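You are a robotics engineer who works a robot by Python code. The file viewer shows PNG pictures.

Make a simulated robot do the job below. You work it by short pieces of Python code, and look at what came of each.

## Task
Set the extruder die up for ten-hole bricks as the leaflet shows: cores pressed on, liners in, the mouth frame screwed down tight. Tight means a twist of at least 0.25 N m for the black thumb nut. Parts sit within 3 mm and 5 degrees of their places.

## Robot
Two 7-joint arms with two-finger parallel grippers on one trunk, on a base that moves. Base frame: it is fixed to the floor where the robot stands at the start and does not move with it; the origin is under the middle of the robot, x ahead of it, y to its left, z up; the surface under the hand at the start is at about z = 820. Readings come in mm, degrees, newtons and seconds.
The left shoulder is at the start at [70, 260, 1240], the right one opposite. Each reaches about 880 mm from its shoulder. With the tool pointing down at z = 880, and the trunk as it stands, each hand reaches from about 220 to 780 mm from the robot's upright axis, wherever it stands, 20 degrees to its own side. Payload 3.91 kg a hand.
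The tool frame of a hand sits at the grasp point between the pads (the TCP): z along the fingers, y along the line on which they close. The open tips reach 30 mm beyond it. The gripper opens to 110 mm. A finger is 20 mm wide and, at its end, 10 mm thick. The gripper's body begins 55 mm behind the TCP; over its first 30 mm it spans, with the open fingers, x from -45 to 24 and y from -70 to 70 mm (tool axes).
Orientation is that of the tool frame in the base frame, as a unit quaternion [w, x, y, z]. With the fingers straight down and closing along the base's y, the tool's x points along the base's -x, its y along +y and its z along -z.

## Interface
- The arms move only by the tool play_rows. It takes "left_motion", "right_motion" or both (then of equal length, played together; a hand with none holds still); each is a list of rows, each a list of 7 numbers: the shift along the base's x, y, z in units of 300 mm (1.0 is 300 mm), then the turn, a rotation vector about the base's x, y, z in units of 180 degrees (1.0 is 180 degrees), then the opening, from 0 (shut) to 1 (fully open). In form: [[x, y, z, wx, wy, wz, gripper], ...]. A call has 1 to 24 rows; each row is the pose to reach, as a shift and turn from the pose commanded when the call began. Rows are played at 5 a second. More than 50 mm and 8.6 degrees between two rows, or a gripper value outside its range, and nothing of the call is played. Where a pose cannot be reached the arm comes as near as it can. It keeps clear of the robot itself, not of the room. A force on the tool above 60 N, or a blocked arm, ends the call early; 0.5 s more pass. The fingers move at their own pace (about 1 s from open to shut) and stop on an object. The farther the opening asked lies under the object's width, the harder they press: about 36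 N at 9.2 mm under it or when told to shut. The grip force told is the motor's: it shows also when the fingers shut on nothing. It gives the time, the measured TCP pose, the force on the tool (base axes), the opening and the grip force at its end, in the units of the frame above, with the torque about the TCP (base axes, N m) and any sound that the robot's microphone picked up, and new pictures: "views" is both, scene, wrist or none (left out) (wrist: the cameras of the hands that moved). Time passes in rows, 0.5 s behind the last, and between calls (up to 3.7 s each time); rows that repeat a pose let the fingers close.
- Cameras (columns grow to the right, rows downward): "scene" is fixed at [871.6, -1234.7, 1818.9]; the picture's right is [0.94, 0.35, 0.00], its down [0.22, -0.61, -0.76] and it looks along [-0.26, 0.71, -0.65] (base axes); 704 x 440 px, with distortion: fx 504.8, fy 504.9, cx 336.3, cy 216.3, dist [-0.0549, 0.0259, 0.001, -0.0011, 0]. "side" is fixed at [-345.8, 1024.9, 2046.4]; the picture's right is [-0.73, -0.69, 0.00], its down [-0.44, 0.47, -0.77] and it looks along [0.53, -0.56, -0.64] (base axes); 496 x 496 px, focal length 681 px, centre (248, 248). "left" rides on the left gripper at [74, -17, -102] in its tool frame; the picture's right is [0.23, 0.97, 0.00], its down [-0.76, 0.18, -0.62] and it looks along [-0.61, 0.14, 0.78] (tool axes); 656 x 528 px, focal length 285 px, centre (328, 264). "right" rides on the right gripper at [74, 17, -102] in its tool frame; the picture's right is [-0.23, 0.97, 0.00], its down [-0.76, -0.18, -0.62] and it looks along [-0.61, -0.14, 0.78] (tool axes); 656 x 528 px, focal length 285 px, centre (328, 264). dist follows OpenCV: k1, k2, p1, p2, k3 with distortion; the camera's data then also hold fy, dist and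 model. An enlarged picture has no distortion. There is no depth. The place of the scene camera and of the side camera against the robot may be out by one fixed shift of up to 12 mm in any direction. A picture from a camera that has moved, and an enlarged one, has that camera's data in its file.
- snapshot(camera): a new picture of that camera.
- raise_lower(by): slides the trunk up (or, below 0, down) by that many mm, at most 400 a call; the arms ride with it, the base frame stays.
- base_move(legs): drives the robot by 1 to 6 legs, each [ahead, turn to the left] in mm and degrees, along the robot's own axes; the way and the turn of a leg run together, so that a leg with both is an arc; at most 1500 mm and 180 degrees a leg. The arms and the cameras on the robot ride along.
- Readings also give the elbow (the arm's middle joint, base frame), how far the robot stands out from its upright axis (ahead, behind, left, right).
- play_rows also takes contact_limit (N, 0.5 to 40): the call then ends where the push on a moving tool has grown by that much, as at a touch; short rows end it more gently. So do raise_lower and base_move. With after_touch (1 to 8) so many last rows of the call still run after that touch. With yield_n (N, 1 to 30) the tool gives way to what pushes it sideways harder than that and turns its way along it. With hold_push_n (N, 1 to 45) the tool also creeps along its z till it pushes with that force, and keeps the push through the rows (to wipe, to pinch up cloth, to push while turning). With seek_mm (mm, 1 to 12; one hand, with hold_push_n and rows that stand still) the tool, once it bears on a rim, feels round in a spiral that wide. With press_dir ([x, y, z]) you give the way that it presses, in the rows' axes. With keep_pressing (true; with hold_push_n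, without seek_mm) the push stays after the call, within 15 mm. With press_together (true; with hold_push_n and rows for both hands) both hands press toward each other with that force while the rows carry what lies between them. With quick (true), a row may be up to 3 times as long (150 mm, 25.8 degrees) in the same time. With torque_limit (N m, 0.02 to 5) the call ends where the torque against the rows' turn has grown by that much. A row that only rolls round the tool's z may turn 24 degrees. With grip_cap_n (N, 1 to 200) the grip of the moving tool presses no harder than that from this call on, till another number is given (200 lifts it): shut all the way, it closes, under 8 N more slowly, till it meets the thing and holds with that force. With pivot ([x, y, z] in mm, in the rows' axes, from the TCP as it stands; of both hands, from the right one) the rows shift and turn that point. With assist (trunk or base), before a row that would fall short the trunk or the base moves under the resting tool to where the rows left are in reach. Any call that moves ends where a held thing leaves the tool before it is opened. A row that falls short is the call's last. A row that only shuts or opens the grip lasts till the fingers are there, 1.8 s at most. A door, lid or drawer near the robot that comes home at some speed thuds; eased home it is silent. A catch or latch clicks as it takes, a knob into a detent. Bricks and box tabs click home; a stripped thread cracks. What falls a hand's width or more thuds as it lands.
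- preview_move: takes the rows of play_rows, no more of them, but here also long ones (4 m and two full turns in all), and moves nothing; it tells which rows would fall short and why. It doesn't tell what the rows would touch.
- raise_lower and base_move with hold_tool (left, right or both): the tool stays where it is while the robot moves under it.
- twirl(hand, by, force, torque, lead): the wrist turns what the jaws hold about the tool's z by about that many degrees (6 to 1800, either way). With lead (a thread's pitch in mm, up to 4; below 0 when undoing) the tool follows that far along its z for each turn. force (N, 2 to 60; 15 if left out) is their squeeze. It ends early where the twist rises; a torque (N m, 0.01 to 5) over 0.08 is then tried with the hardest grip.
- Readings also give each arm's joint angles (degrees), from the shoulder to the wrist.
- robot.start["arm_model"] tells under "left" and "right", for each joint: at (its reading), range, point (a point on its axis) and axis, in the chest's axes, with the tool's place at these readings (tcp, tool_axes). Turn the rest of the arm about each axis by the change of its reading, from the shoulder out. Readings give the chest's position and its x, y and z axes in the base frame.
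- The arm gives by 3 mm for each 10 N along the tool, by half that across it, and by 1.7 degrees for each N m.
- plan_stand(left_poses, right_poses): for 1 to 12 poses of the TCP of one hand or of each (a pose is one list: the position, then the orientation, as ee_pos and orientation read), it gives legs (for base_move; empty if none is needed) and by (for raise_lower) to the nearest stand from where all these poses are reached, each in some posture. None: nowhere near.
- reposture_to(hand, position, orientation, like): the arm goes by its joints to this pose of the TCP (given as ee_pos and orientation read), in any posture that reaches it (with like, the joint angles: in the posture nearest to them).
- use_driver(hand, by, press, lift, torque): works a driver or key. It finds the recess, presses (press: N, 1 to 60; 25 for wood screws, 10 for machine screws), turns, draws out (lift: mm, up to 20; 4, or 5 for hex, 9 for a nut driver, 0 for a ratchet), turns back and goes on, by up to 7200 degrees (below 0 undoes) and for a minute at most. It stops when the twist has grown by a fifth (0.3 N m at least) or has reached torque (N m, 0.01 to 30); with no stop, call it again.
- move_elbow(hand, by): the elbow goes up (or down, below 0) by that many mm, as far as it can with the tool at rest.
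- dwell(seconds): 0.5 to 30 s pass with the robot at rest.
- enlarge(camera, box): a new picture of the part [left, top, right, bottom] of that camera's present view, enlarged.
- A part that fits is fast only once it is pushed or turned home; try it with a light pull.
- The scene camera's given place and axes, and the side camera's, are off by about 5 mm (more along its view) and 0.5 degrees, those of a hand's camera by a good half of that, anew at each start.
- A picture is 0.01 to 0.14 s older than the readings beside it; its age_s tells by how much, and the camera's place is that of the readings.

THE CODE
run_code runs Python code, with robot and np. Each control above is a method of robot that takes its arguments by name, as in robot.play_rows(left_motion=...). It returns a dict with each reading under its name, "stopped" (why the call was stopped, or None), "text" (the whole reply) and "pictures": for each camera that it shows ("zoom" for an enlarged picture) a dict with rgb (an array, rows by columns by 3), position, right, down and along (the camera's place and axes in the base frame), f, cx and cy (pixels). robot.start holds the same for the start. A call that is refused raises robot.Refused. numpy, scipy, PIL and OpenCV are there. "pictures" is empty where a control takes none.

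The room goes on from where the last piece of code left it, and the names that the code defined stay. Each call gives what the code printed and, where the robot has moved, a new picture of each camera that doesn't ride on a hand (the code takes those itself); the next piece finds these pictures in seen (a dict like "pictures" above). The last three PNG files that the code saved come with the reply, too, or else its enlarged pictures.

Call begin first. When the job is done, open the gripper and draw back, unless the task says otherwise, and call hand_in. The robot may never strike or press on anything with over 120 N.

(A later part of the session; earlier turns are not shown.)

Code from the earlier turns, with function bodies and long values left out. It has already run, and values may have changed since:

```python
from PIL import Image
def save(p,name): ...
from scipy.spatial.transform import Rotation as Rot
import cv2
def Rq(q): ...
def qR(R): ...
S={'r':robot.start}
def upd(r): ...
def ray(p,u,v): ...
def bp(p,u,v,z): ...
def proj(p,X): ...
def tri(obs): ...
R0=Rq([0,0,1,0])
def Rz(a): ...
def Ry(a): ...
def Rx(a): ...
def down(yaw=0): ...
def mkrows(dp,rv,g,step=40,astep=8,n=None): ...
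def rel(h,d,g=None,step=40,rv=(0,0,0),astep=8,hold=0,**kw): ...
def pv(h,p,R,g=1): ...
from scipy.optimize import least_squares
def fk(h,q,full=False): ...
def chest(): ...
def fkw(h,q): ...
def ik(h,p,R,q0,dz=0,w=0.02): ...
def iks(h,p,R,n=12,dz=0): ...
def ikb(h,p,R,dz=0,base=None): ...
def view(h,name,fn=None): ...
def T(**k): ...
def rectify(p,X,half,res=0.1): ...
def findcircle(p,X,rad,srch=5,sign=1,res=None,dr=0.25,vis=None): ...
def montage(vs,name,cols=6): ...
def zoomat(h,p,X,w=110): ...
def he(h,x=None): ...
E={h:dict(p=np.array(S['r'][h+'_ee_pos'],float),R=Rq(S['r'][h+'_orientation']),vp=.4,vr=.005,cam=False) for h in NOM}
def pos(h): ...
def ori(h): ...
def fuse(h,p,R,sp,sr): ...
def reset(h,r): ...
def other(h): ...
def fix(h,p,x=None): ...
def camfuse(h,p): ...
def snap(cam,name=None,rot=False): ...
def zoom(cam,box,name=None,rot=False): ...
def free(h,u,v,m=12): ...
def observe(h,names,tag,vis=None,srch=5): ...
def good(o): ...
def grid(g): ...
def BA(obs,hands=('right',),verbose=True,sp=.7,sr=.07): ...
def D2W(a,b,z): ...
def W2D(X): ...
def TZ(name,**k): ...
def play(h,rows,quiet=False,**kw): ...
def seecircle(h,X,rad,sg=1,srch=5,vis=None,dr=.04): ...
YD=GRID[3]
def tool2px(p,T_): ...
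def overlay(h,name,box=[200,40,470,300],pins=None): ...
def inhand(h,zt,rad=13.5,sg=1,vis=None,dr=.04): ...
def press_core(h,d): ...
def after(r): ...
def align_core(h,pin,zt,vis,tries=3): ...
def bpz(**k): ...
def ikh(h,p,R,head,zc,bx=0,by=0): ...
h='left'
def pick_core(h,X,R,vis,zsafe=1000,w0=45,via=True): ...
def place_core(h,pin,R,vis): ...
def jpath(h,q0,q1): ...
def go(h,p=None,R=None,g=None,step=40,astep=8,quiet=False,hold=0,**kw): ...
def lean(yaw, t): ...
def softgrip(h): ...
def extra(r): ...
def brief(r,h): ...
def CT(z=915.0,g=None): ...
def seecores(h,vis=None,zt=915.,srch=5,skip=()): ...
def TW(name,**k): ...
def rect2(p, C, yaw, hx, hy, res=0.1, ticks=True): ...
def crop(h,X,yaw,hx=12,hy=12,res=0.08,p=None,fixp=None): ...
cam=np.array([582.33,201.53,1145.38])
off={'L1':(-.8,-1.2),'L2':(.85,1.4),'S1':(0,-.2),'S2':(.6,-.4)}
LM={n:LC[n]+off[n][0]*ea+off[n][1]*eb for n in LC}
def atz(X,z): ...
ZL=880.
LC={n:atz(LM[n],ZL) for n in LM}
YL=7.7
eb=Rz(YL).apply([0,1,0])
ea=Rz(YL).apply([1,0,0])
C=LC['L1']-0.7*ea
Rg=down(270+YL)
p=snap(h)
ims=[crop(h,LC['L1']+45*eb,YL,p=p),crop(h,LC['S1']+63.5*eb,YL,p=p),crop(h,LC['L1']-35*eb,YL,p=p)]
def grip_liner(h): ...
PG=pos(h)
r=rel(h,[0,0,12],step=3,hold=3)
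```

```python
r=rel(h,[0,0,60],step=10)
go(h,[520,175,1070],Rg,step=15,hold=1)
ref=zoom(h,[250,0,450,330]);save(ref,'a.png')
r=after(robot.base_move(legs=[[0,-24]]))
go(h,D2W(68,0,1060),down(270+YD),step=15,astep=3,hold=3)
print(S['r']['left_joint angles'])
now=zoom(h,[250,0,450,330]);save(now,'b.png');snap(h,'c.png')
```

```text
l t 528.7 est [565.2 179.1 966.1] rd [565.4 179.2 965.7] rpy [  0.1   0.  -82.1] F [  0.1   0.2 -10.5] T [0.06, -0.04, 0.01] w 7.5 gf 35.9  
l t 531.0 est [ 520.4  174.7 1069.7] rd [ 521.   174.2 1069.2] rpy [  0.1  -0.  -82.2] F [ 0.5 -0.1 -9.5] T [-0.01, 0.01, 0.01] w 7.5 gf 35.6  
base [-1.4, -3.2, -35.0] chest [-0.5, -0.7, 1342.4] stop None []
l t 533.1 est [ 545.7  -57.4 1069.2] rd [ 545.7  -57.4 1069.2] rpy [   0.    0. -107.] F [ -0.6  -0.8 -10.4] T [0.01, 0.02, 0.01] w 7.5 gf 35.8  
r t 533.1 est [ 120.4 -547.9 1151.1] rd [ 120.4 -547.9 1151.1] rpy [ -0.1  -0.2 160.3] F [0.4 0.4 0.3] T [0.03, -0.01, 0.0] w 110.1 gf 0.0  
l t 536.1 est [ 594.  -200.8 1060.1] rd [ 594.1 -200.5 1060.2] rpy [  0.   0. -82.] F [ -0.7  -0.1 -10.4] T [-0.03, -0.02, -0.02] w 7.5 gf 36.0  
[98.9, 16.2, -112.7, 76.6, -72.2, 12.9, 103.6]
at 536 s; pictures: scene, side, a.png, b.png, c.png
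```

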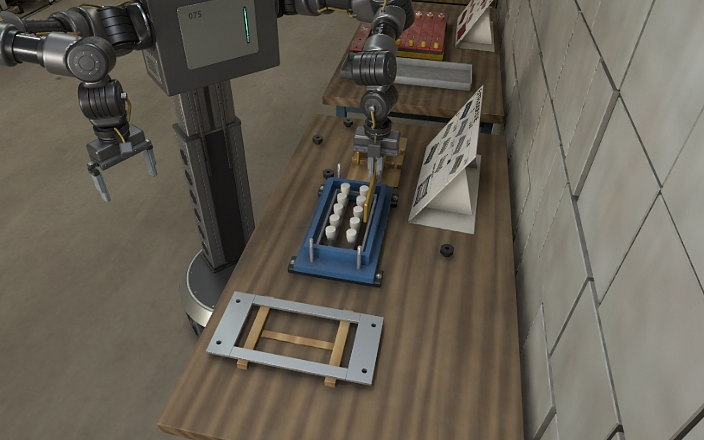

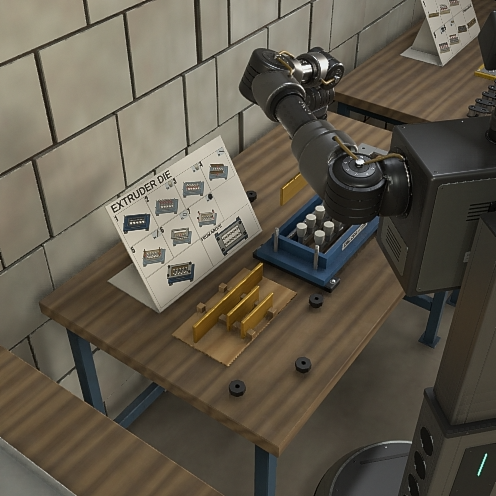

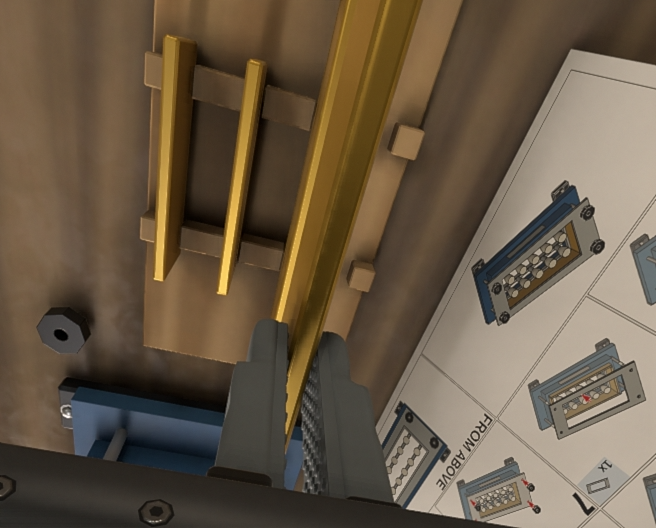

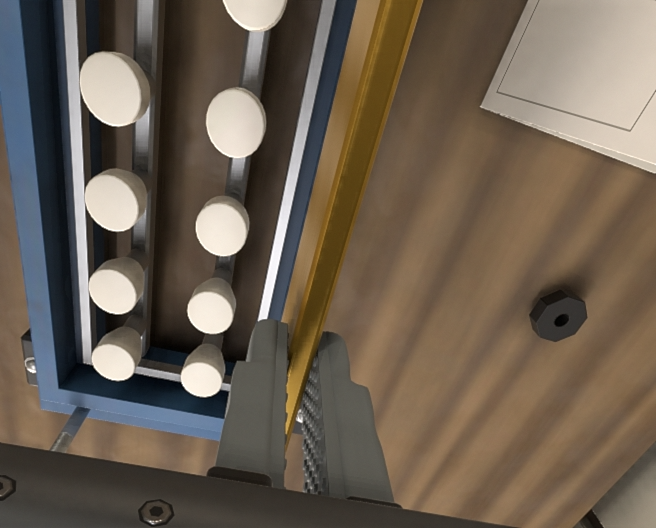

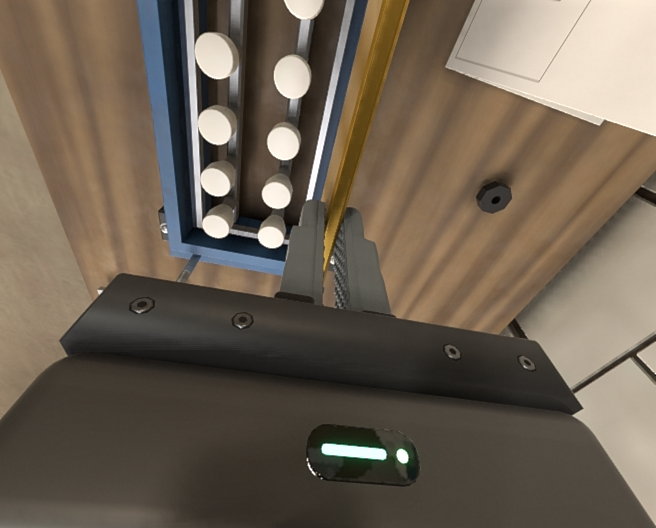

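```python
GRID=np.array([526.6,-212.3,903.5,8.15,56.,48.]);YD=GRID[3];ZT=916.
def visible(h,p,X,rad):
    if (X-p['position'])@p['along']<30: return False
    u,v=proj(p,X);d=np.linalg.norm(X-p['position']);m=rad*285/d
    if (p['position'][2]-X[2])/d<0.6 or u<m or u>656-m or v<m: return False
    uu=656-u if h=='left' else u
    if v+m>362-(uu-100)*0.165: return False
    w=S['r'][h+'_width']
    for s in (1,-1):
        pts=tool2px(p,[[x,s*(w/2+y),z] for x in(-10,10) for y,z in((0,30),(10,30),(0,-55),(19,-55),(13,0))])
        if cv2.pointPolygonTest(cv2.convexHull(pts.astype(np.float32)),(float(u),float(v)),True)>-m*.8: return False
    return True
def register(h,vis=None,skip=(),verbose=True,srch=4):
    p=snap(h);obs=[]
    for n,X in CT(ZT).items():
        if n in skip or not visible(h,p,X,13.5): continue
        d=np.linalg.norm(X-p['position']);z=zoomat(h,p,X,w=int(np.clip(2*24*285/d*1.5,100,400)))
        Y,r_,s=findcircle(z,X,13.4,srch,1,dr=0.03,vis=vis)
        if s>1.7 and 13.1<r_<13.75: obs.append((n,X,Y))
    c=p['position'];T0=pos(h);Rr=ori(h)
    def f(x):
        Rw=Rot.from_rotvec(np.radians(x[3:]));c2=T0+x[:3]+Rw.apply(c-T0);res=[]
        for n,X,Y in obs:
            d=Rw.apply(Y-c);res.append((c2+d*(ZT-c2[2])/d[2]-X)[:2]/0.06)
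        r=np.concatenate(res);r=np.sign(r)*np.sqrt(4*np.log1p(r*r/4))
        return np.r_[r,x[:3]/1.5,x[3:5]/.12,x[5]/.25]
    s0=np.zeros(6);s0[:2]=np.median([X-Y for n,X,Y in obs],0)[:2]
    s=least_squares(f,s0);x=s.x
    E[h].update(p=T0+x[:3],R=Rot.from_rotvec(np.radians(x[3:]))*Rr,vp=.03,vr=.001,cam=True)
    if verbose: print(' reg',[o[0] for o in obs],'corr',x,'rms',round(np.sqrt((s.fun[:-6]**2).mean())*.06,3),'-> die',W2D(pos(h)),'rpy',(Rz(-YD)*ori(h)*R0.inv()).as_euler('xyz',degrees=True))
    return x
h='left'
register(h)
go(h,D2W(68,0,1010),down(270+YD),step=10,hold=3);register(h)
pv('right',[480,-420,1080],down(20))
print(S['r']['right_joint angles'])
```

```text
reg ['F1', 'N1', 'F2', 'N2', 'F3', 'N3', 'F4', 'N4'] corr [-0.84 -0.54  1.64  0.07 -0.08  0.35] rms 0.025 -> die [  67.25    1.58 1062.03] rpy [  0.05   0.05 -89.86]
l t 538.0 est [ 594.2 -203.4 1006.4] rd [ 594.2 -203.4 1006.3] rpy [ -0.   -0.  -81.8] F [-0.4  0.8 -9.5] T [0.02, -0.01, 0.02] w 7.5 gf 36.0  
 reg ['F1', 'N1', 'F2', 'N2', 'F3', 'N3', 'F4', 'N4'] corr [-0.63 -0.08  1.66  0.09 -0.05  0.52] rms 0.031 -> die [  67.54   -0.39 1008.93] rpy [  0.04   0.06 -89.39]
every row is in reach
[125.2, 56.5, -123.1, 127.0, -76.6, 13.3, -38.8]
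at 538 s; pictures: scene, side, 948_zoom.png, 949_zoom.png, 950_zoom.png
```

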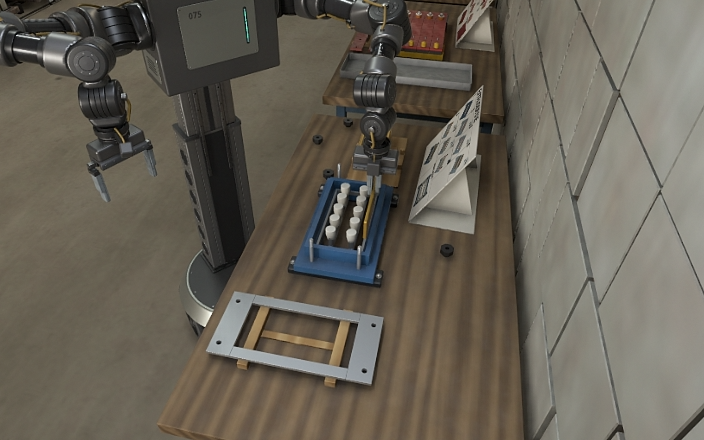

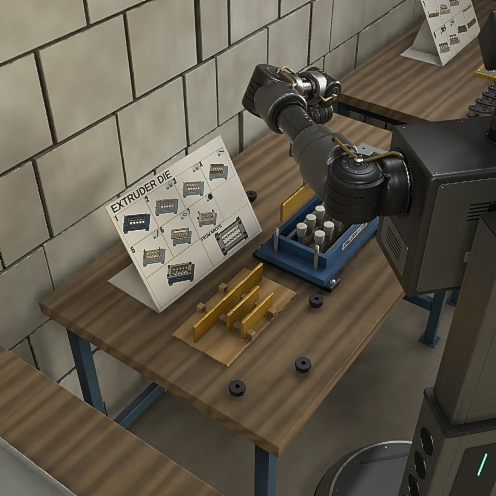

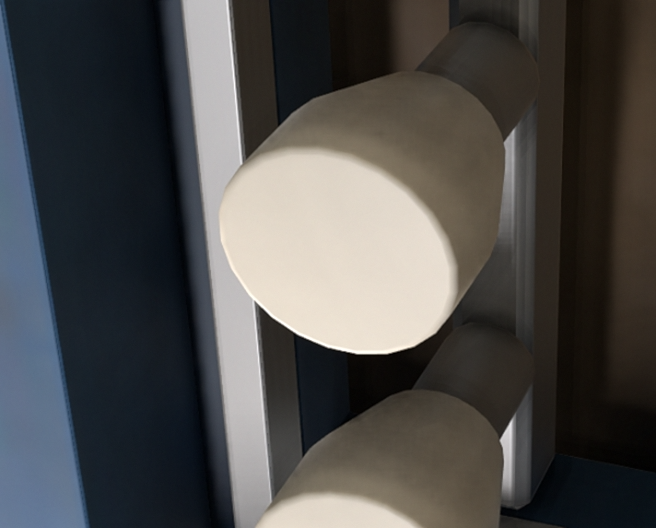

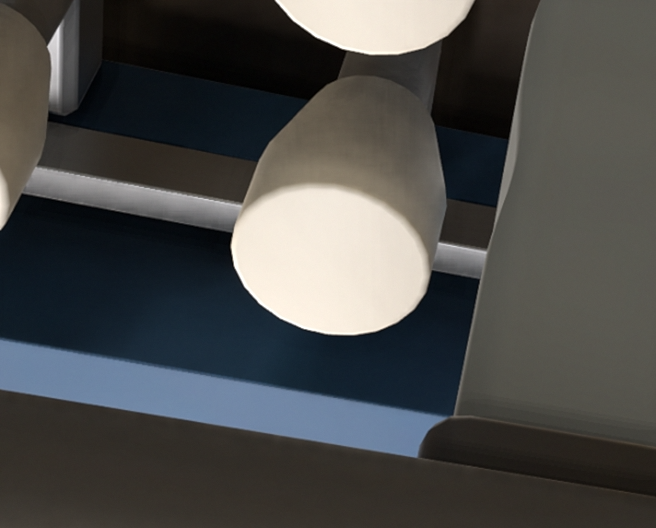

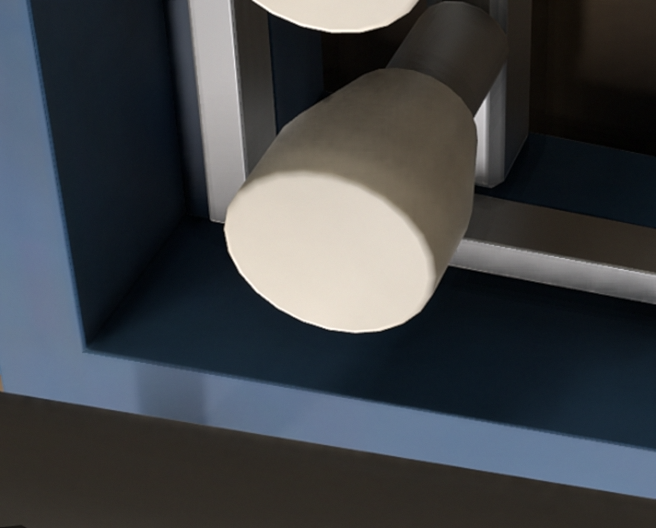

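```python
GRID=np.array([526.9,-212.1,903.5,7.85,56.,48.]);YD=GRID[3];ZT=914.5
register('left')
go('left',D2W(67.5,0,976),down(270+YD),step=8,hold=3);register('left')
go('right',[480,-440,1080],down(20),hold=1)
r=go('right',[505,-415,1030],down(20),hold=3);print(r['right_joint angles'])
register('right');register('left')
p=snap('right','a.png');Zr=zoomat('right',p,D2W(68,-140,900),100);save(Zr,'b.png')
```

```text
reg ['F1', 'N1', 'F2', 'N2', 'F3', 'N3', 'F4', 'N4'] corr [ 0.3  -0.16 -1.41  0.02 -0.03 -0.3 ] rms 0.033 -> die [  67.49   -0.4  1007.52] rpy [  0.07   0.08 -89.38]
l t 539.4 est [ 593.9 -202.7  976. ] rd [ 594.9 -201.7  976.3] rpy [ -0.    0.  -82.2] F [-0.1 -0.1 -9.9] T [0.01, 0.0, -0.02] w 7.5 gf 36.5  
 reg ['F1', 'N1', 'F2', 'N2', 'F3', 'N3'] corr [ 0.19  0.53 -0.03  0.06  0.03 -0.26] rms 0.027 -> die [ 68.     0.69 976.1 ] rpy [ -0.07   0.07 -90.37]
r t 543.9 est [ 481.3 -439.6 1079.6] rd [ 481.8 -439.5 1079.4] rpy [ 0.1 -0.  19.9] F [ 0.5 -0.1  0.3] T [0.02, 0.0, -0.01] w 110.1 gf 0.0  
r t 545.7 est [ 503.6 -414.3 1030.7] rd [ 502.  -413.6 1031.4] rpy [ 0.1 -0.  19.9] F [ 0.8  0.  -0.2] T [-0.01, 0.01, -0.01] w 110.1 gf 0.1  
[92.7, -10.7, -123.1, 38.0, -69.9, 27.7, 88.1]
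 reg ['N2', 'N3', 'F4'] corr [-1.32  0.21 -2.16  0.02  0.09 -0.37] rms 0.01 -> die [ -52.39 -196.23 1028.72] rpy [ 0.11  0.07 11.67]
 reg ['F1', 'N1', 'F2', 'N2', 'F3', 'N3'] corr [ 0.25 -0.3   0.04  0.02  0.05  0.02] rms 0.016 -> die [ 68.21   0.35 976.15] rpy [ -0.12   0.1  -90.36]
at 546 s; pictures: scene, side, a.png, b.png
```

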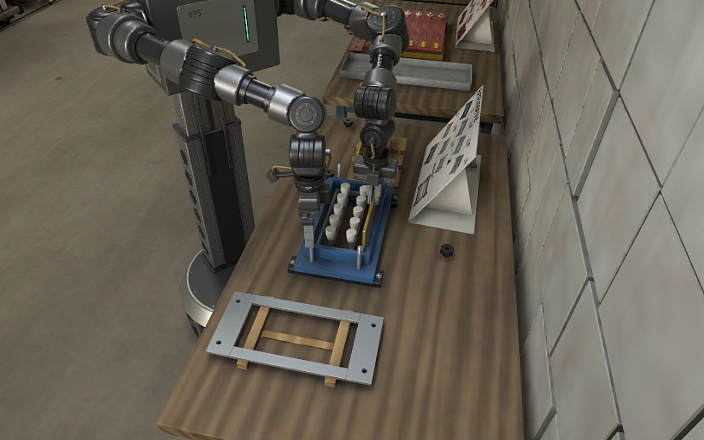

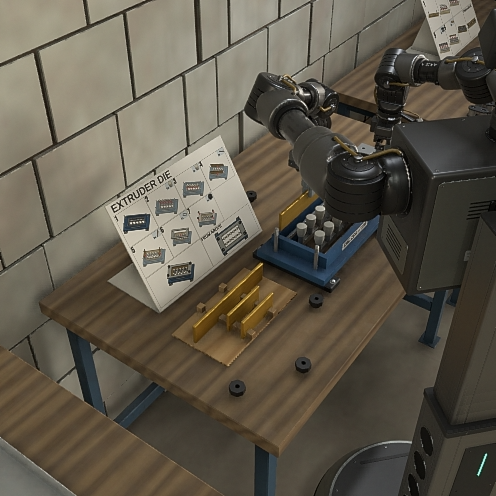

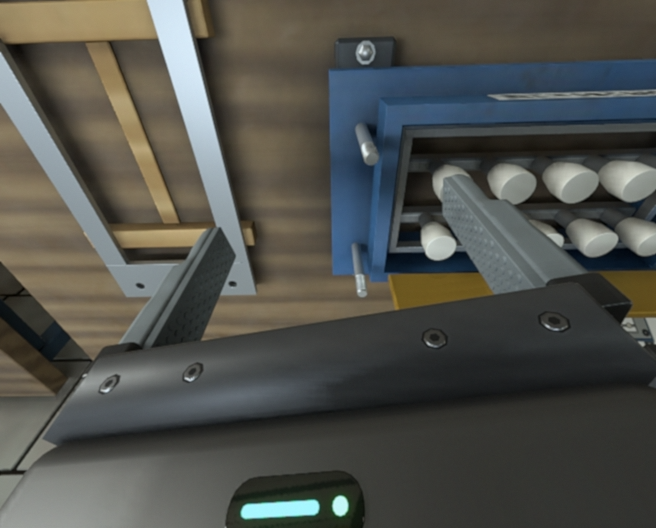

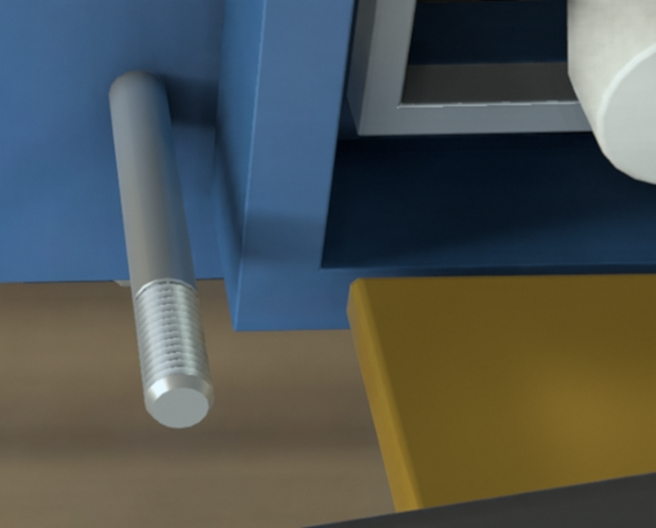

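```python
def bpa(p,u,v,a=None,b=None):
    o,d=ray(p,u,v);od=W2D(o);dd=W2D(o+d)-od
    t_=(a-od[0])/dd[0] if a is not None else (b-od[1])/dd[1]
    return od+t_*dd
print('cam',W2D(Zr['position']))
for z in [894,895,896,897]: print('corner',W2D(bp(Zr,321,267.5,z)),W2D(bp(Zr,356,0,z)),W2D(bp(Zr,655,262,z)),'outer',W2D(bp(Zr,235,330,z)))
print('rim',W2D(bp(Zr,358,135,873)),'stud',W2D(bp(Zr,181,408,937)))
print('liner bottom',bpa(Zr,370,278,a=64),bpa(Zr,655,274,a=64))
print('end far edge',bpa(Zr,348,312,a=71),bpa(Zr,394,510,a=71),'end near edge',bpa(Zr,367,300,a=64),bpa(Zr,418,505,a=64))
print('floor',bpa(Zr,338,139,a=72.5),bpa(Zr,338,139,b=-141))
```

```text
cam [-125.   -195.58 1127.96]
corner [  72.92 -140.38  894.  ] [  21.85 -140.21  894.  ] [ 73.13 -86.14 894.  ] outer [  86.26 -153.48  894.  ]
corner [  72.07 -140.62  895.  ] [  21.23 -140.44  895.  ] [ 72.28 -86.61 895.  ] outer [  85.36 -153.66  895.  ]
corner [  71.22 -140.86  896.  ] [  20.6  -140.68  896.  ] [ 71.43 -87.07 896.  ] outer [  84.46 -153.84  896.  ]
corner [  70.38 -141.09  897.  ] [  19.97 -140.92  897.  ] [ 70.59 -87.54 897.  ] outer [  83.55 -154.02  897.  ]
rim [  61.68 -132.02  873.  ] stud [  62.1  -167.85  937.  ]
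liner bottom [  64.   -135.74  907.28] [ 64.   -92.02 907.64]
end far edge [  71.   -138.38  907.2 ] [  71.   -138.88  948.9 ] end near edge [  64.   -137.09  912.42] [  64.   -137.53  954.47]
floor [  72.5  -132.06  859.3 ] [  44.71 -141.    897.11]
at 546 s; pictures: none, as the robot has not moved
```

```python
def servo(h,a,b,z,yaw,tol=.35,atol=.15,n=4,gain=.8):
    for i in range(n):
        T_=D2W(a,b,z);d=T_-pos(h);w=np.degrees((down(yaw+YD)*ori(h).inv()).as_rotvec())
        if np.abs(d[:2]).max()<tol and abs(d[2])<1.2 and abs(w[2])<atol and np.abs(w[:2]).max()<.3: break
        g_=np.where(np.abs(d)>3,1,gain);w[:2]*=(np.abs(w[:2])>.15)
        rel(h,d*g_,rv=w*gain,step=5,hold=2,quiet=True);register(h)
servo('left',66.8,-.7,969,270)
register('right');p=snap('right');Zr=zoomat('right',p,D2W(68,-140,900),80);save(Zr,'a.png')
print(proj(Zr,[D2W(72.5,-140.5,894.5),D2W(62.8,-138.6,900.5),D2W(69.6,-139.8,901.5)]))
```

```text
reg ['F1', 'N1', 'F2', 'N2', 'F3', 'N3'] corr [-0.09 -0.32 -0.23  0.02  0.02 -0.17] rms 0.016 -> die [ 67.01  -0.68 968.79] rpy [ -0.17   0.12 -90.19]
 reg ['F1', 'N1', 'F2', 'N2', 'F3', 'N3'] corr [ 0.83  0.14 -0.6  -0.17 -0.21  0.1 ] rms 0.041 -> die [ 67.69  -0.67 968.36] rpy [  0.16  -0.1  -89.94]
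 reg ['F1', 'N1', 'F2', 'N2', 'F3', 'N3'] corr [-0.62  0.58  0.34 -0.03 -0.11  0.08] rms 0.024 -> die [ 66.35   0.07 969.21] rpy [  0.19  -0.16 -89.88]
 reg ['F1', 'N1', 'F2', 'N2', 'F3', 'N3'] corr [-0.02  0.04  0.43  0.07 -0.06  0.05] rms 0.024 -> die [ 66.67  -0.5  969.51] rpy [ -0.35  -0.28 -89.87]
 reg ['N2', 'N3', 'F4'] corr [ 0.14  0.09  0.23 -0.01 -0.    0.02] rms 0.004 -> die [ -52.24 -196.15 1028.95] rpy [ 0.09  0.07 11.68]
[[318.46 266.52]
 [348.46 237.77]
 [334.68 284.32]]
at 549 s; pictures: scene, side, a.png
```

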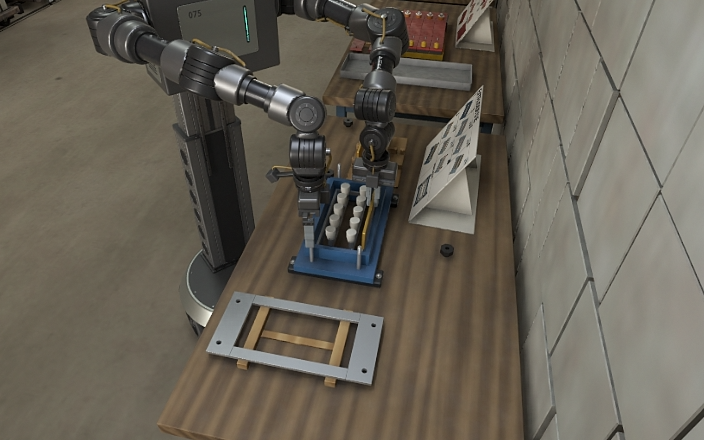

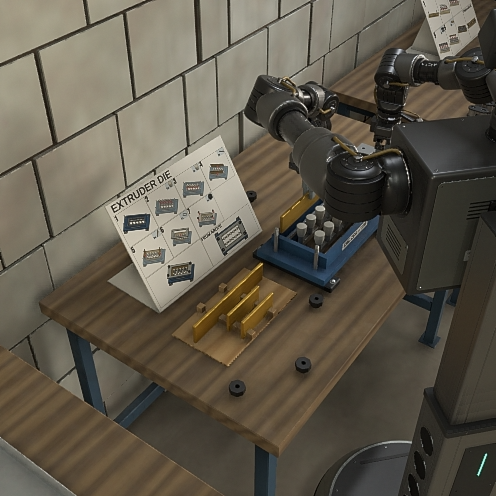

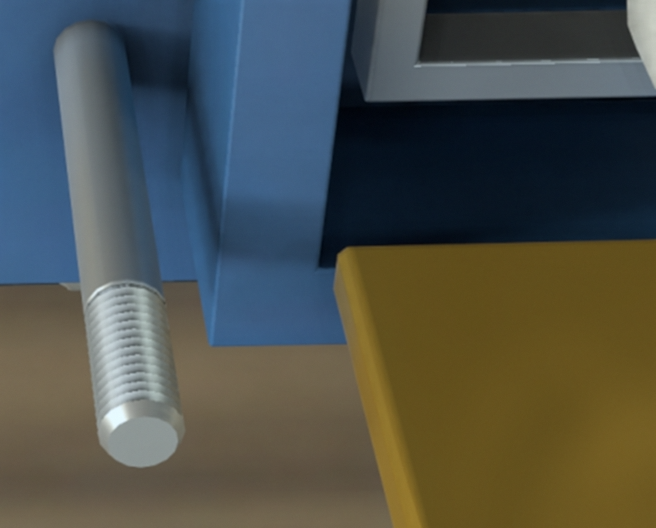

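```python
h='left'
r=rel(h,[0,0,-21],step=1.5,hold=2,contact_limit=3)
register(h)
Zr=zoomat('right',snap('right'),D2W(68,-140,895),100);save(Zr,'a.png');snap(h,'b.png')
```

```text
l t 550.6 est [ 593.  -204.3  962.1] rd [ 593.  -204.3  962.1] rpy [ -0.3  -0.3 -82.1] F [  0.1  -0.4 -10. ] T [0.0, -0.02, -0.01] w 7.5 gf 36.1 STOP stopped in row 7 (left hand): the force on the tool changed by as much as was asked; the c 
 reg ['F1', 'N1', 'F2', 'N2', 'F3', 'N3'] corr [-0.56 -0.13  0.06  0.04 -0.01  0.09] rms 0.02 -> die [ 66.    -1.25 962.3 ] rpy [ -0.32  -0.28 -89.85]
at 551 s; pictures: scene, side, a.png, b.png
```

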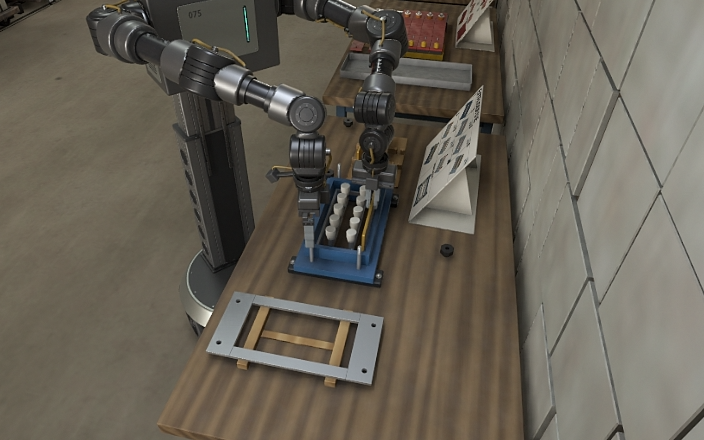

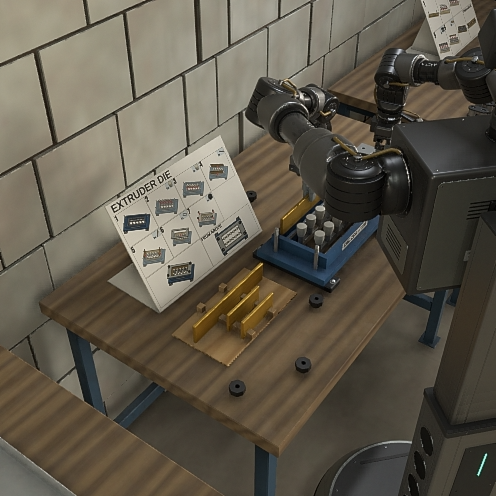

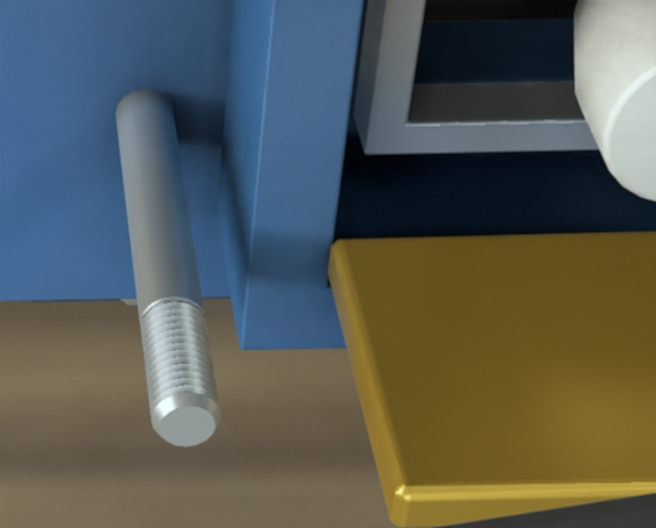

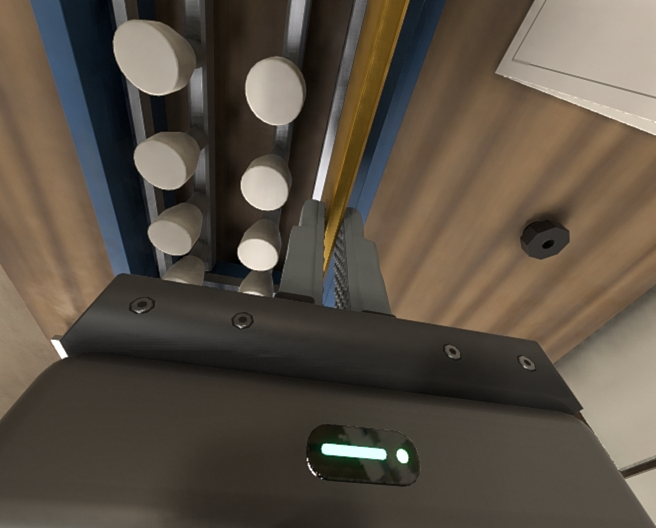

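```python
def dd(a,b,z=0): return D2W(a,b,z)-D2W(0,0,0)
r=rel(h,dd(.6,.7),hold=2);register(h)
r=rel(h,[0,0,-14],step=1.5,hold=2,contact_limit=4)
register(h)
Zr=zoomat('right',snap('right'),D2W(68,-140,895),100);save(Zr,'a.png')
```

```text
l t 551.2 est [ 593.  -203.5  962.3] rd [ 593.5 -203.1  962.1] rpy [ -0.3  -0.3 -82. ] F [ -0.8  -0.2 -10.2] T [0.01, 0.01, 0.0] w 7.5 gf 36.0  
 reg ['F1', 'N1', 'F2', 'N2', 'F3', 'N3'] corr [ 0.17 -0.33 -0.02 -0.   -0.01  0.02] rms 0.015 -> die [ 66.76  -0.79 962.32] rpy [ -0.32  -0.28 -89.86]
l t 553.8 est [ 593.1 -203.6  948.3] rd [ 593.1 -201.6  947.6] rpy [ -0.3  -0.3 -82. ] F [ -0.3   0.9 -10.1] T [-0.02, 0.0, 0.03] w 7.5 gf 36.1  
 reg ['F1', 'N1', 'F2', 'N2', 'F3', 'N3'] corr [-0.29  0.75 -0.84 -0.02 -0.02  0.03] rms 0.014 -> die [ 66.63   0.25 947.46] rpy [ -0.31  -0.31 -89.85]
at 554 s; pictures: scene, side, a.png
```

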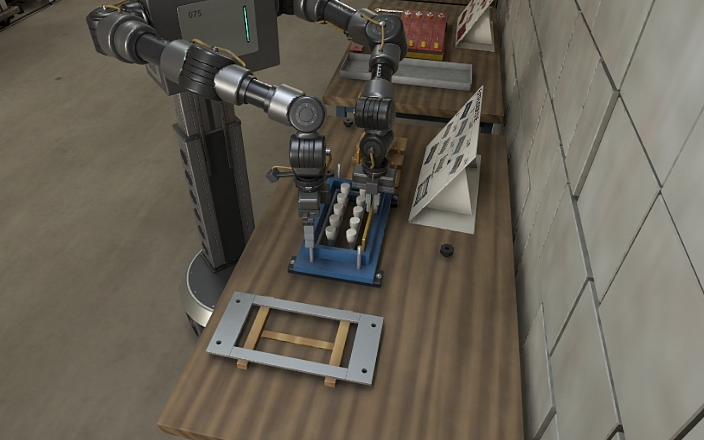

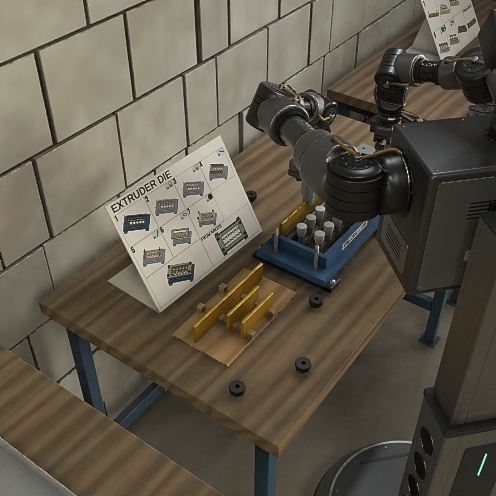

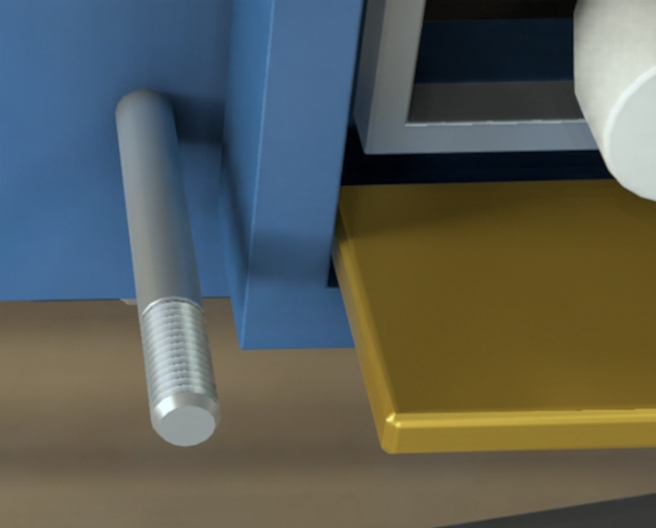

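```python
def bottom(h,L=69.6): return W2D(pos(h)+ori(h).apply([0,0,L]))
print(bottom(h))
for i in range(3):
    e=68.1-bottom(h)[0]
    if abs(e)<.3: break
    r=rel(h,dd(e,0),step=.6,hold=2);register(h);print(bottom(h))
r=rel(h,[0,0,-14],step=1,hold=2,contact_limit=5);register(h);print(bottom(h))
Zr=zoomat('right',snap('right'),D2W(68,-140,895),100);save(Zr,'a.png')
```

```text
[ 66.25  -0.12 877.86]
l t 555.1 est [ 594.8 -202.6  947.5] rd [ 595.5 -203.3  948.3] rpy [ -0.3  -0.3 -82. ] F [-1.7 -0.5 -9.3] T [0.01, 0.03, -0.06] w 7.5 gf 35.6  
 reg ['F1', 'N1', 'F2', 'N2', 'F3', 'N3'] corr [ 0.03 -0.56  0.1   0.02 -0.01 -0.03] rms 0.006 -> die [ 68.6   -0.41 947.68] rpy [ -0.32  -0.28 -89.91]
[ 68.21  -0.75 878.09]
l t 558.5 est [ 594.9 -203.1  933.8] rd [ 594.6 -203.1  934.8] rpy [ -0.3  -0.3 -82.1] F [  0.5  -0.1 -10.6] T [-0.02, 0.01, 0.01] w 7.5 gf 35.9  
 reg ['F1', 'N1', 'F2', 'N2', 'F3'] corr [-0.6  -0.33 -0.22  0.05 -0.13  0.02] rms 0.031 -> die [ 67.93  -0.65 933.59] rpy [ -0.13  -0.22 -89.9 ]
[ 67.77  -0.92 863.99]
at 559 s; pictures: scene, side, a.png
```

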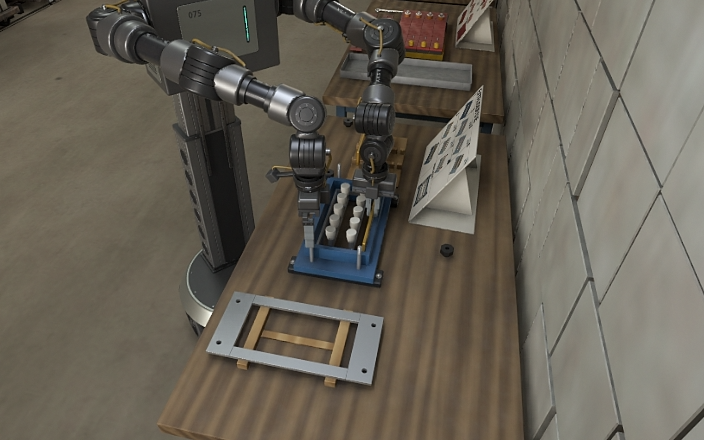

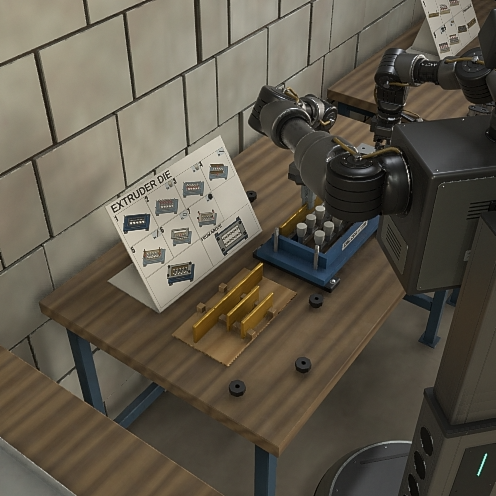

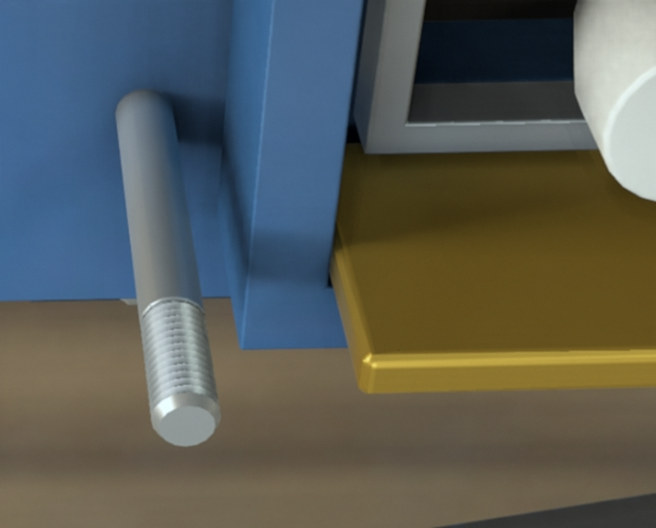

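```python
def seat(h,fz=3,n=10):
    for i in range(n):
        r=rel(h,[0,0,-1.3],step=.7,hold=2)
        if r[h+'_contact_force'][2]>fz: break
    return r
seat(h);register(h);print(bottom(h))
Zr=zoomat('right',snap('right'),D2W(68,-140,895),100);save(Zr,'a.png')
```

```text
l t 559.4 est [ 594.3 -203.3  932.3] rd [ 594.7 -201.6  932. ] rpy [ -0.1  -0.2 -82.1] F [ -0.1   0.3 -10.1] T [0.01, 0.03, 0.01] w 7.5 gf 36.0  
l t 560.3 est [ 594.3 -203.3  930.9] rd [ 593.9 -203.7  930.5] rpy [ -0.2  -0.2 -82.1] F [ -2.    0.1 -10.5] T [0.0, 0.08, 0.03] w 7.5 gf 37.0  
l t 561.2 est [ 594.5 -203.3  929.8] rd [ 596.  -203.1  930.8] rpy [ -0.2  -0.2 -82.1] F [-2.9 -0.9 -9. ] T [-0.02, 0.11, 0.07] w 7.5 gf 35.8  
l t 562.1 est [ 594.6 -203.2  928.7] rd [ 595.8 -202.3  930.6] rpy [ -0.2  -0.2 -82.1] F [-1.9 -1.9 -9.6] T [0.02, 0.07, 0.02] w 7.5 gf 35.9  
l t 563.0 est [ 594.7 -203.1  927.6] rd [ 595.3 -202.7  929.1] rpy [ -0.2  -0.2 -82.1] F [-3.4 -1.3 -8.4] T [0.07, 0.07, -0.03] w 7.5 gf 35.7  
l t 563.9 est [ 594.8 -203.1  926.7] rd [ 595.3 -202.8  929. ] rpy [ -0.2  -0.1 -82.1] F [-2.9 -0.4 -8.7] T [0.16, 0.11, 0.01] w 7.5 gf 36.4  
l t 564.8 est [ 595.3 -202.8  928.9] rd [ 595.3 -202.8  929. ] rpy [ -0.2  -0.1 -82.1] F [-1.2  0.3 -2.5] T [0.03, 0.12, -0.04] w 7.5 gf 36.2  
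l t 565.7 est [ 595.2 -202.8  928.3] rd [ 595.1 -202.8  929. ] rpy [ -0.2  -0.1 -82.1] F [0.1 0.5 2.3] T [0.21, 0.03, -0.03] w 7.5 gf 35.9  
l t 566.6 est [ 595.1 -202.8  927.7] rd [ 595.  -202.8  929. ] rpy [ -0.2  -0.1 -82.1] F [-0.7  1.1  5.6] T [0.12, 0.02, -0.04] w 7.5 gf 35.9  
 reg ['F1', 'N1', 'F2', 'N2'] corr [-0.86 -0.07 -0.1   0.11 -0.1   0.02] rms 0.04 -> die [ 68.06  -0.18 927.79] rpy [ -0.03   0.02 -89.94]
[ 68.03  -0.15 858.19]
at 567 s; pictures: scene, side, a.png
```

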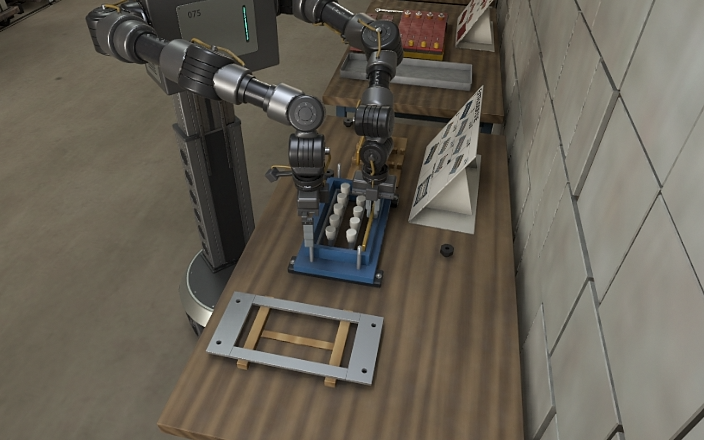

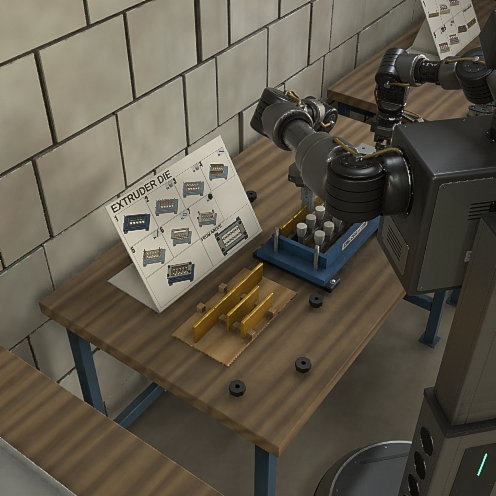

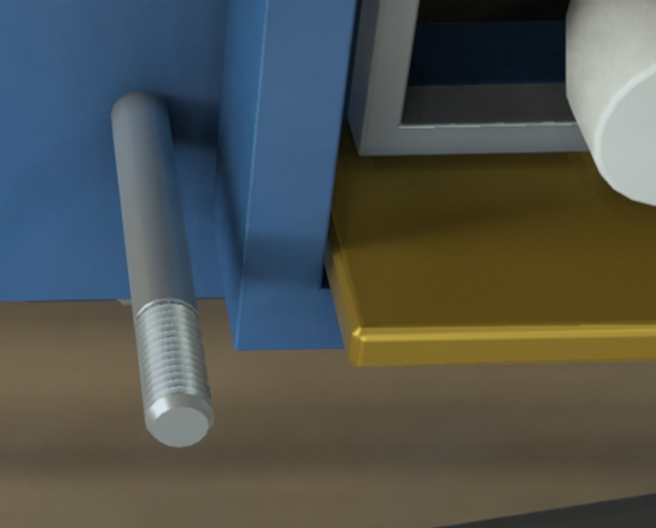

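```python
def release(h,w=18):
    rel(h,[0,0,1.5],hold=1,quiet=True);rel(h,[0,0,0],g=12/110,hold=1,quiet=True);rel(h,[0,0,0],g=w/110,hold=1)
    rel(h,[0,0,30],step=8,quiet=True);rel(h,[0,0,60],step=25,hold=1)
release(h)
go(h,[530,-60,1080],down(255),g=26/110)
go('right',[400,-450,1100],down(20))
r=after(robot.base_move(legs=[[0,24]]))
go(h,[LC['L2'][0],LC['L2'][1],1005],down(270+YL),g=40/110,hold=4);p=snap(h,'b.png')
ims=[crop(h,LC['L2']-140*eb,YL,p=p),crop(h,LC['S1']+63.5*eb,YL,p=p),crop(h,LC['L2']+50*eb,YL,p=p)]
Image.fromarray(np.hstack(ims)).save('a.png');print(p['position'])
```

```text
l t 570.6 est [ 594.4 -203.   929.3] rd [ 594.8 -201.6  930.2] rpy [ -0.    0.  -82.1] F [-0.1 -0.1 -0.2] T [-0.01, 0.0, 0.0] w 17.8 gf 0.1  
l t 572.8 est [ 595.8 -202.6 1014.7] rd [ 595.  -202.5 1014.8] rpy [ -0.1   0.  -82.1] F [ 0.1 -0.2  0.3] T [0.0, -0.02, 0.0] w 17.8 gf 0.1  
l t 574.5 est [ 530.8  -60.1 1079.7] rd [ 531.2  -60.2 1079.5] rpy [  -0.    -0.2 -105. ] F [0.4 1.1 0.5] T [0.02, 0.01, -0.02] w 25.9 gf 0.1  
r t 576.5 est [ 400.7 -450.9 1100.5] rd [ 401.7 -452.2 1101.1] rpy [-0.1 -0.1 20.2] F [-0.4  0.2  0.3] T [-0.03, 0.0, -0.02] w 110.1 gf 0.2  
base [-4.7, 3.6, -10.7] chest [-2.1, -1.2, 1348.3] stop None []
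l t 578.9 est [ 508.2  165.1 1079.8] rd [ 508.2  165.1 1079.8] rpy [ -0.   -0.2 -80.6] F [ 0.  -0.5  0.5] T [0.02, -0.02, 0.02] w 25.9 gf 0.1  
r t 578.9 est [ 553.2 -245.9 1100.2] rd [ 553.2 -245.9 1100.2] rpy [-0.3 -0.4 44.7] F [ 0.  -0.2  0.2] T [0.03, 0.0, 0.03] w 110.1 gf 0.1  
l t 580.3 est [ 524.4  181.5 1004. ] rd [ 524.   181.9 1003.3] rpy [ -0.   -0.  -82.2] F [-0.3 -0.8  0.5] T [0.0, 0.01, 0.01] w 39.7 gf 0.0  
[ 497.14  253.85 1109.15]
at 580 s; pictures: scene, side, b.png, a.png
```

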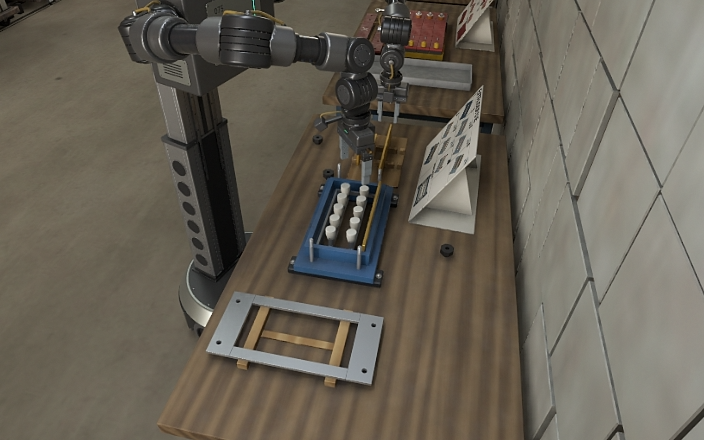

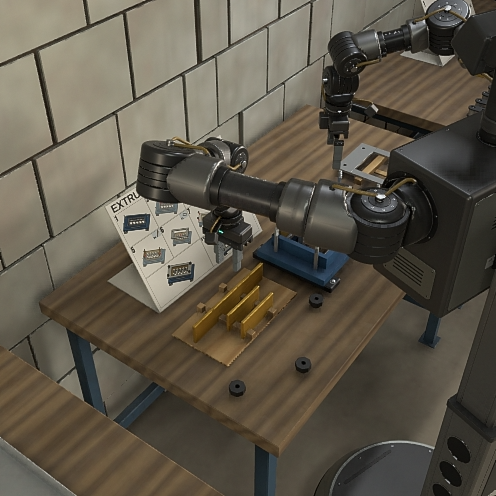

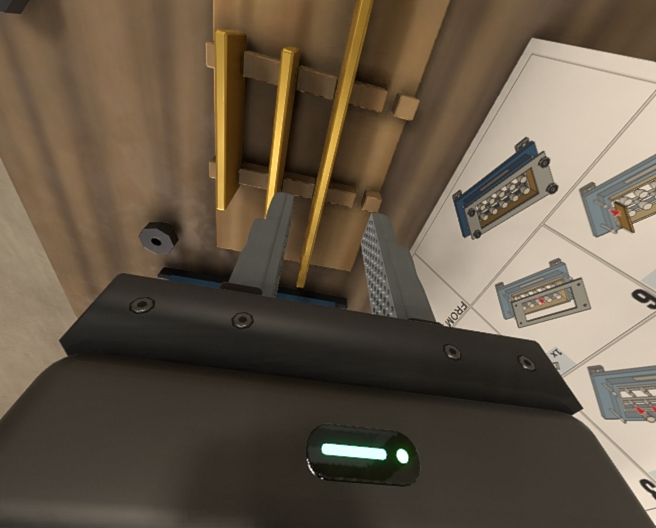

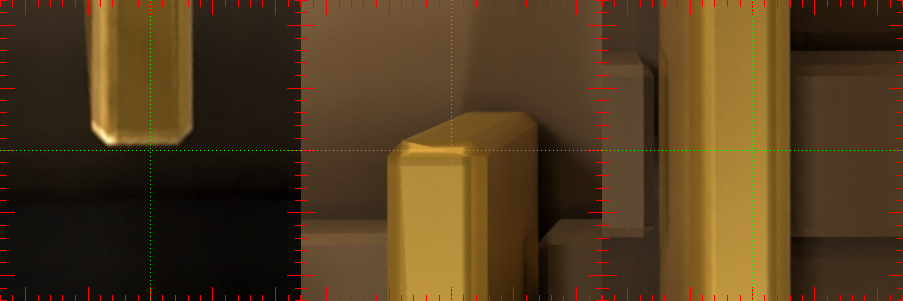

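```python
C=LC['L2']-0.7*ea+0.6*eb
go(h,[C[0],C[1],925],Rg,g=26/110,step=20,hold=1)
r=go(h,[C[0],C[1],893.5],Rg,step=10,hold=2,contact_limit=5);assert not r['stopped']
p=snap(h)
ims=[crop(h,LC['L2']+45*eb,YL,p=p),crop(h,LC['L2']-35*eb,YL,p=p)]
Image.fromarray(np.hstack(ims)).save('a.png')
grip_liner(h);print('grip at',pos(h)-LC['L2'])
r=rel(h,[0,0,12],step=3,hold=3);assert r[h+'_contact_force'][2]<-8
r=rel(h,[0,0,60],step=10)
go(h,[510,175,1070],Rg,step=15,hold=1)
r=after(robot.base_move(legs=[[0,-24]]))
go(h,D2W(-66.5,0,1060),down(270+YD),step=15,astep=3,hold=3)
snap(h,'b.png');register(h)
```

```text
l t 581.7 est [523.8 181.5 925. ] rd [523.4 181.5 924.9] rpy [ -0.1  -0.1 -82.3] F [0.3 0.8 0.3] T [-0.01, 0.0, 0.01] w 25.8 gf 0.1  
l t 583.6 est [524.1 181.5 894.1] rd [524.1 181.5 895.5] rpy [  0.1   0.  -82.3] F [-0.1 -0.3  0.3] T [0.01, 0.04, 0.02] w 25.8 gf 0.1  
l t 588.0 est [524.1 181.3 894.2] rd [523.6 182.1 895.8] rpy [  0.1   0.  -82.3] F [-0.6  1.3  0.8] T [0.03, 0.0, 0.03] w 7.7 gf 10.7  
l t 589.2 est [524.1 181.3 894.2] rd [523.7 182.1 895.8] rpy [  0.1   0.  -82.3] F [-0.3 -0.3  0.6] T [-0.03, 0.0, 0.01] w 7.7 gf 21.6  
l t 590.1 est [524.1 181.3 894.2] rd [523.7 182.1 895.8] rpy [  0.1   0.  -82.3] F [-0.7 -0.4 -0.6] T [0.04, 0.0, 0.04] w 7.9 gf 36.3  
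grip at [-0.76  0.31 14.22]
l t 591.6 est [527.1 181.7 906.4] rd [527.1 181.7 906.4] rpy [  0.1   0.  -82.3] F [-0.1 -0.9 -9.9] T [-0.02, 0.0, 0.03] w 7.9 gf 36.0  
l t 593.2 est [526.2 182.8 966.3] rd [525.4 183.8 966.3] rpy [  0.1   0.  -82.2] F [ -0.2   0.1 -10.7] T [0.01, 0.0, 0.0] w 7.9 gf 36.2  
l t 595.2 est [ 509.3  173.8 1070.6] rd [ 508.6  172.5 1071.2] rpy [  0.    0.  -82.2] F [ -1.    0.  -10.4] T [-0.03, 0.03, 0.02] w 7.9 gf 36.1  
base [-1.3, 1.8, -34.8] chest [0.9, 0.2, 1345.3] stop None []
l t 597.6 est [ 535.8  -51.2 1069.7] rd [ 535.8  -51.2 1069.7] rpy [  -0.1   -0.1 -106.8] F [ 0.5  0.1 -9.9] T [-0.04, -0.01, 0.0] w 7.9 gf 35.9  
r t 597.6 est [ 403.8 -450.7 1100.4] rd [ 403.8 -450.7 1100.4] rpy [-0.2 -0.2 20.6] F [-0.5  0.  -0.5] T [0.0, 0.02, 0.01] w 110.1 gf 0.1  
l t 601.4 est [ 460.8 -222.4 1059.3] rd [ 460.7 -222.8 1059.1] rpy [ -0.2  -0.  -82.3] F [-0.4 -0.3 -9.9] T [-0.02, -0.01, -0.04] w 7.9 gf 35.7  
 reg ['F0', 'N0', 'F1', 'N1', 'F2', 'N2', 'F3', 'F4'] corr [-0.3  -0.51  0.3   0.06 -0.06 -0.  ] rms 0.056 -> die [ -67.4    -1.71 1059.56] rpy [ -0.14  -0.01 -90.13]
at 601 s; pictures: scene, side, a.png, b.png
```

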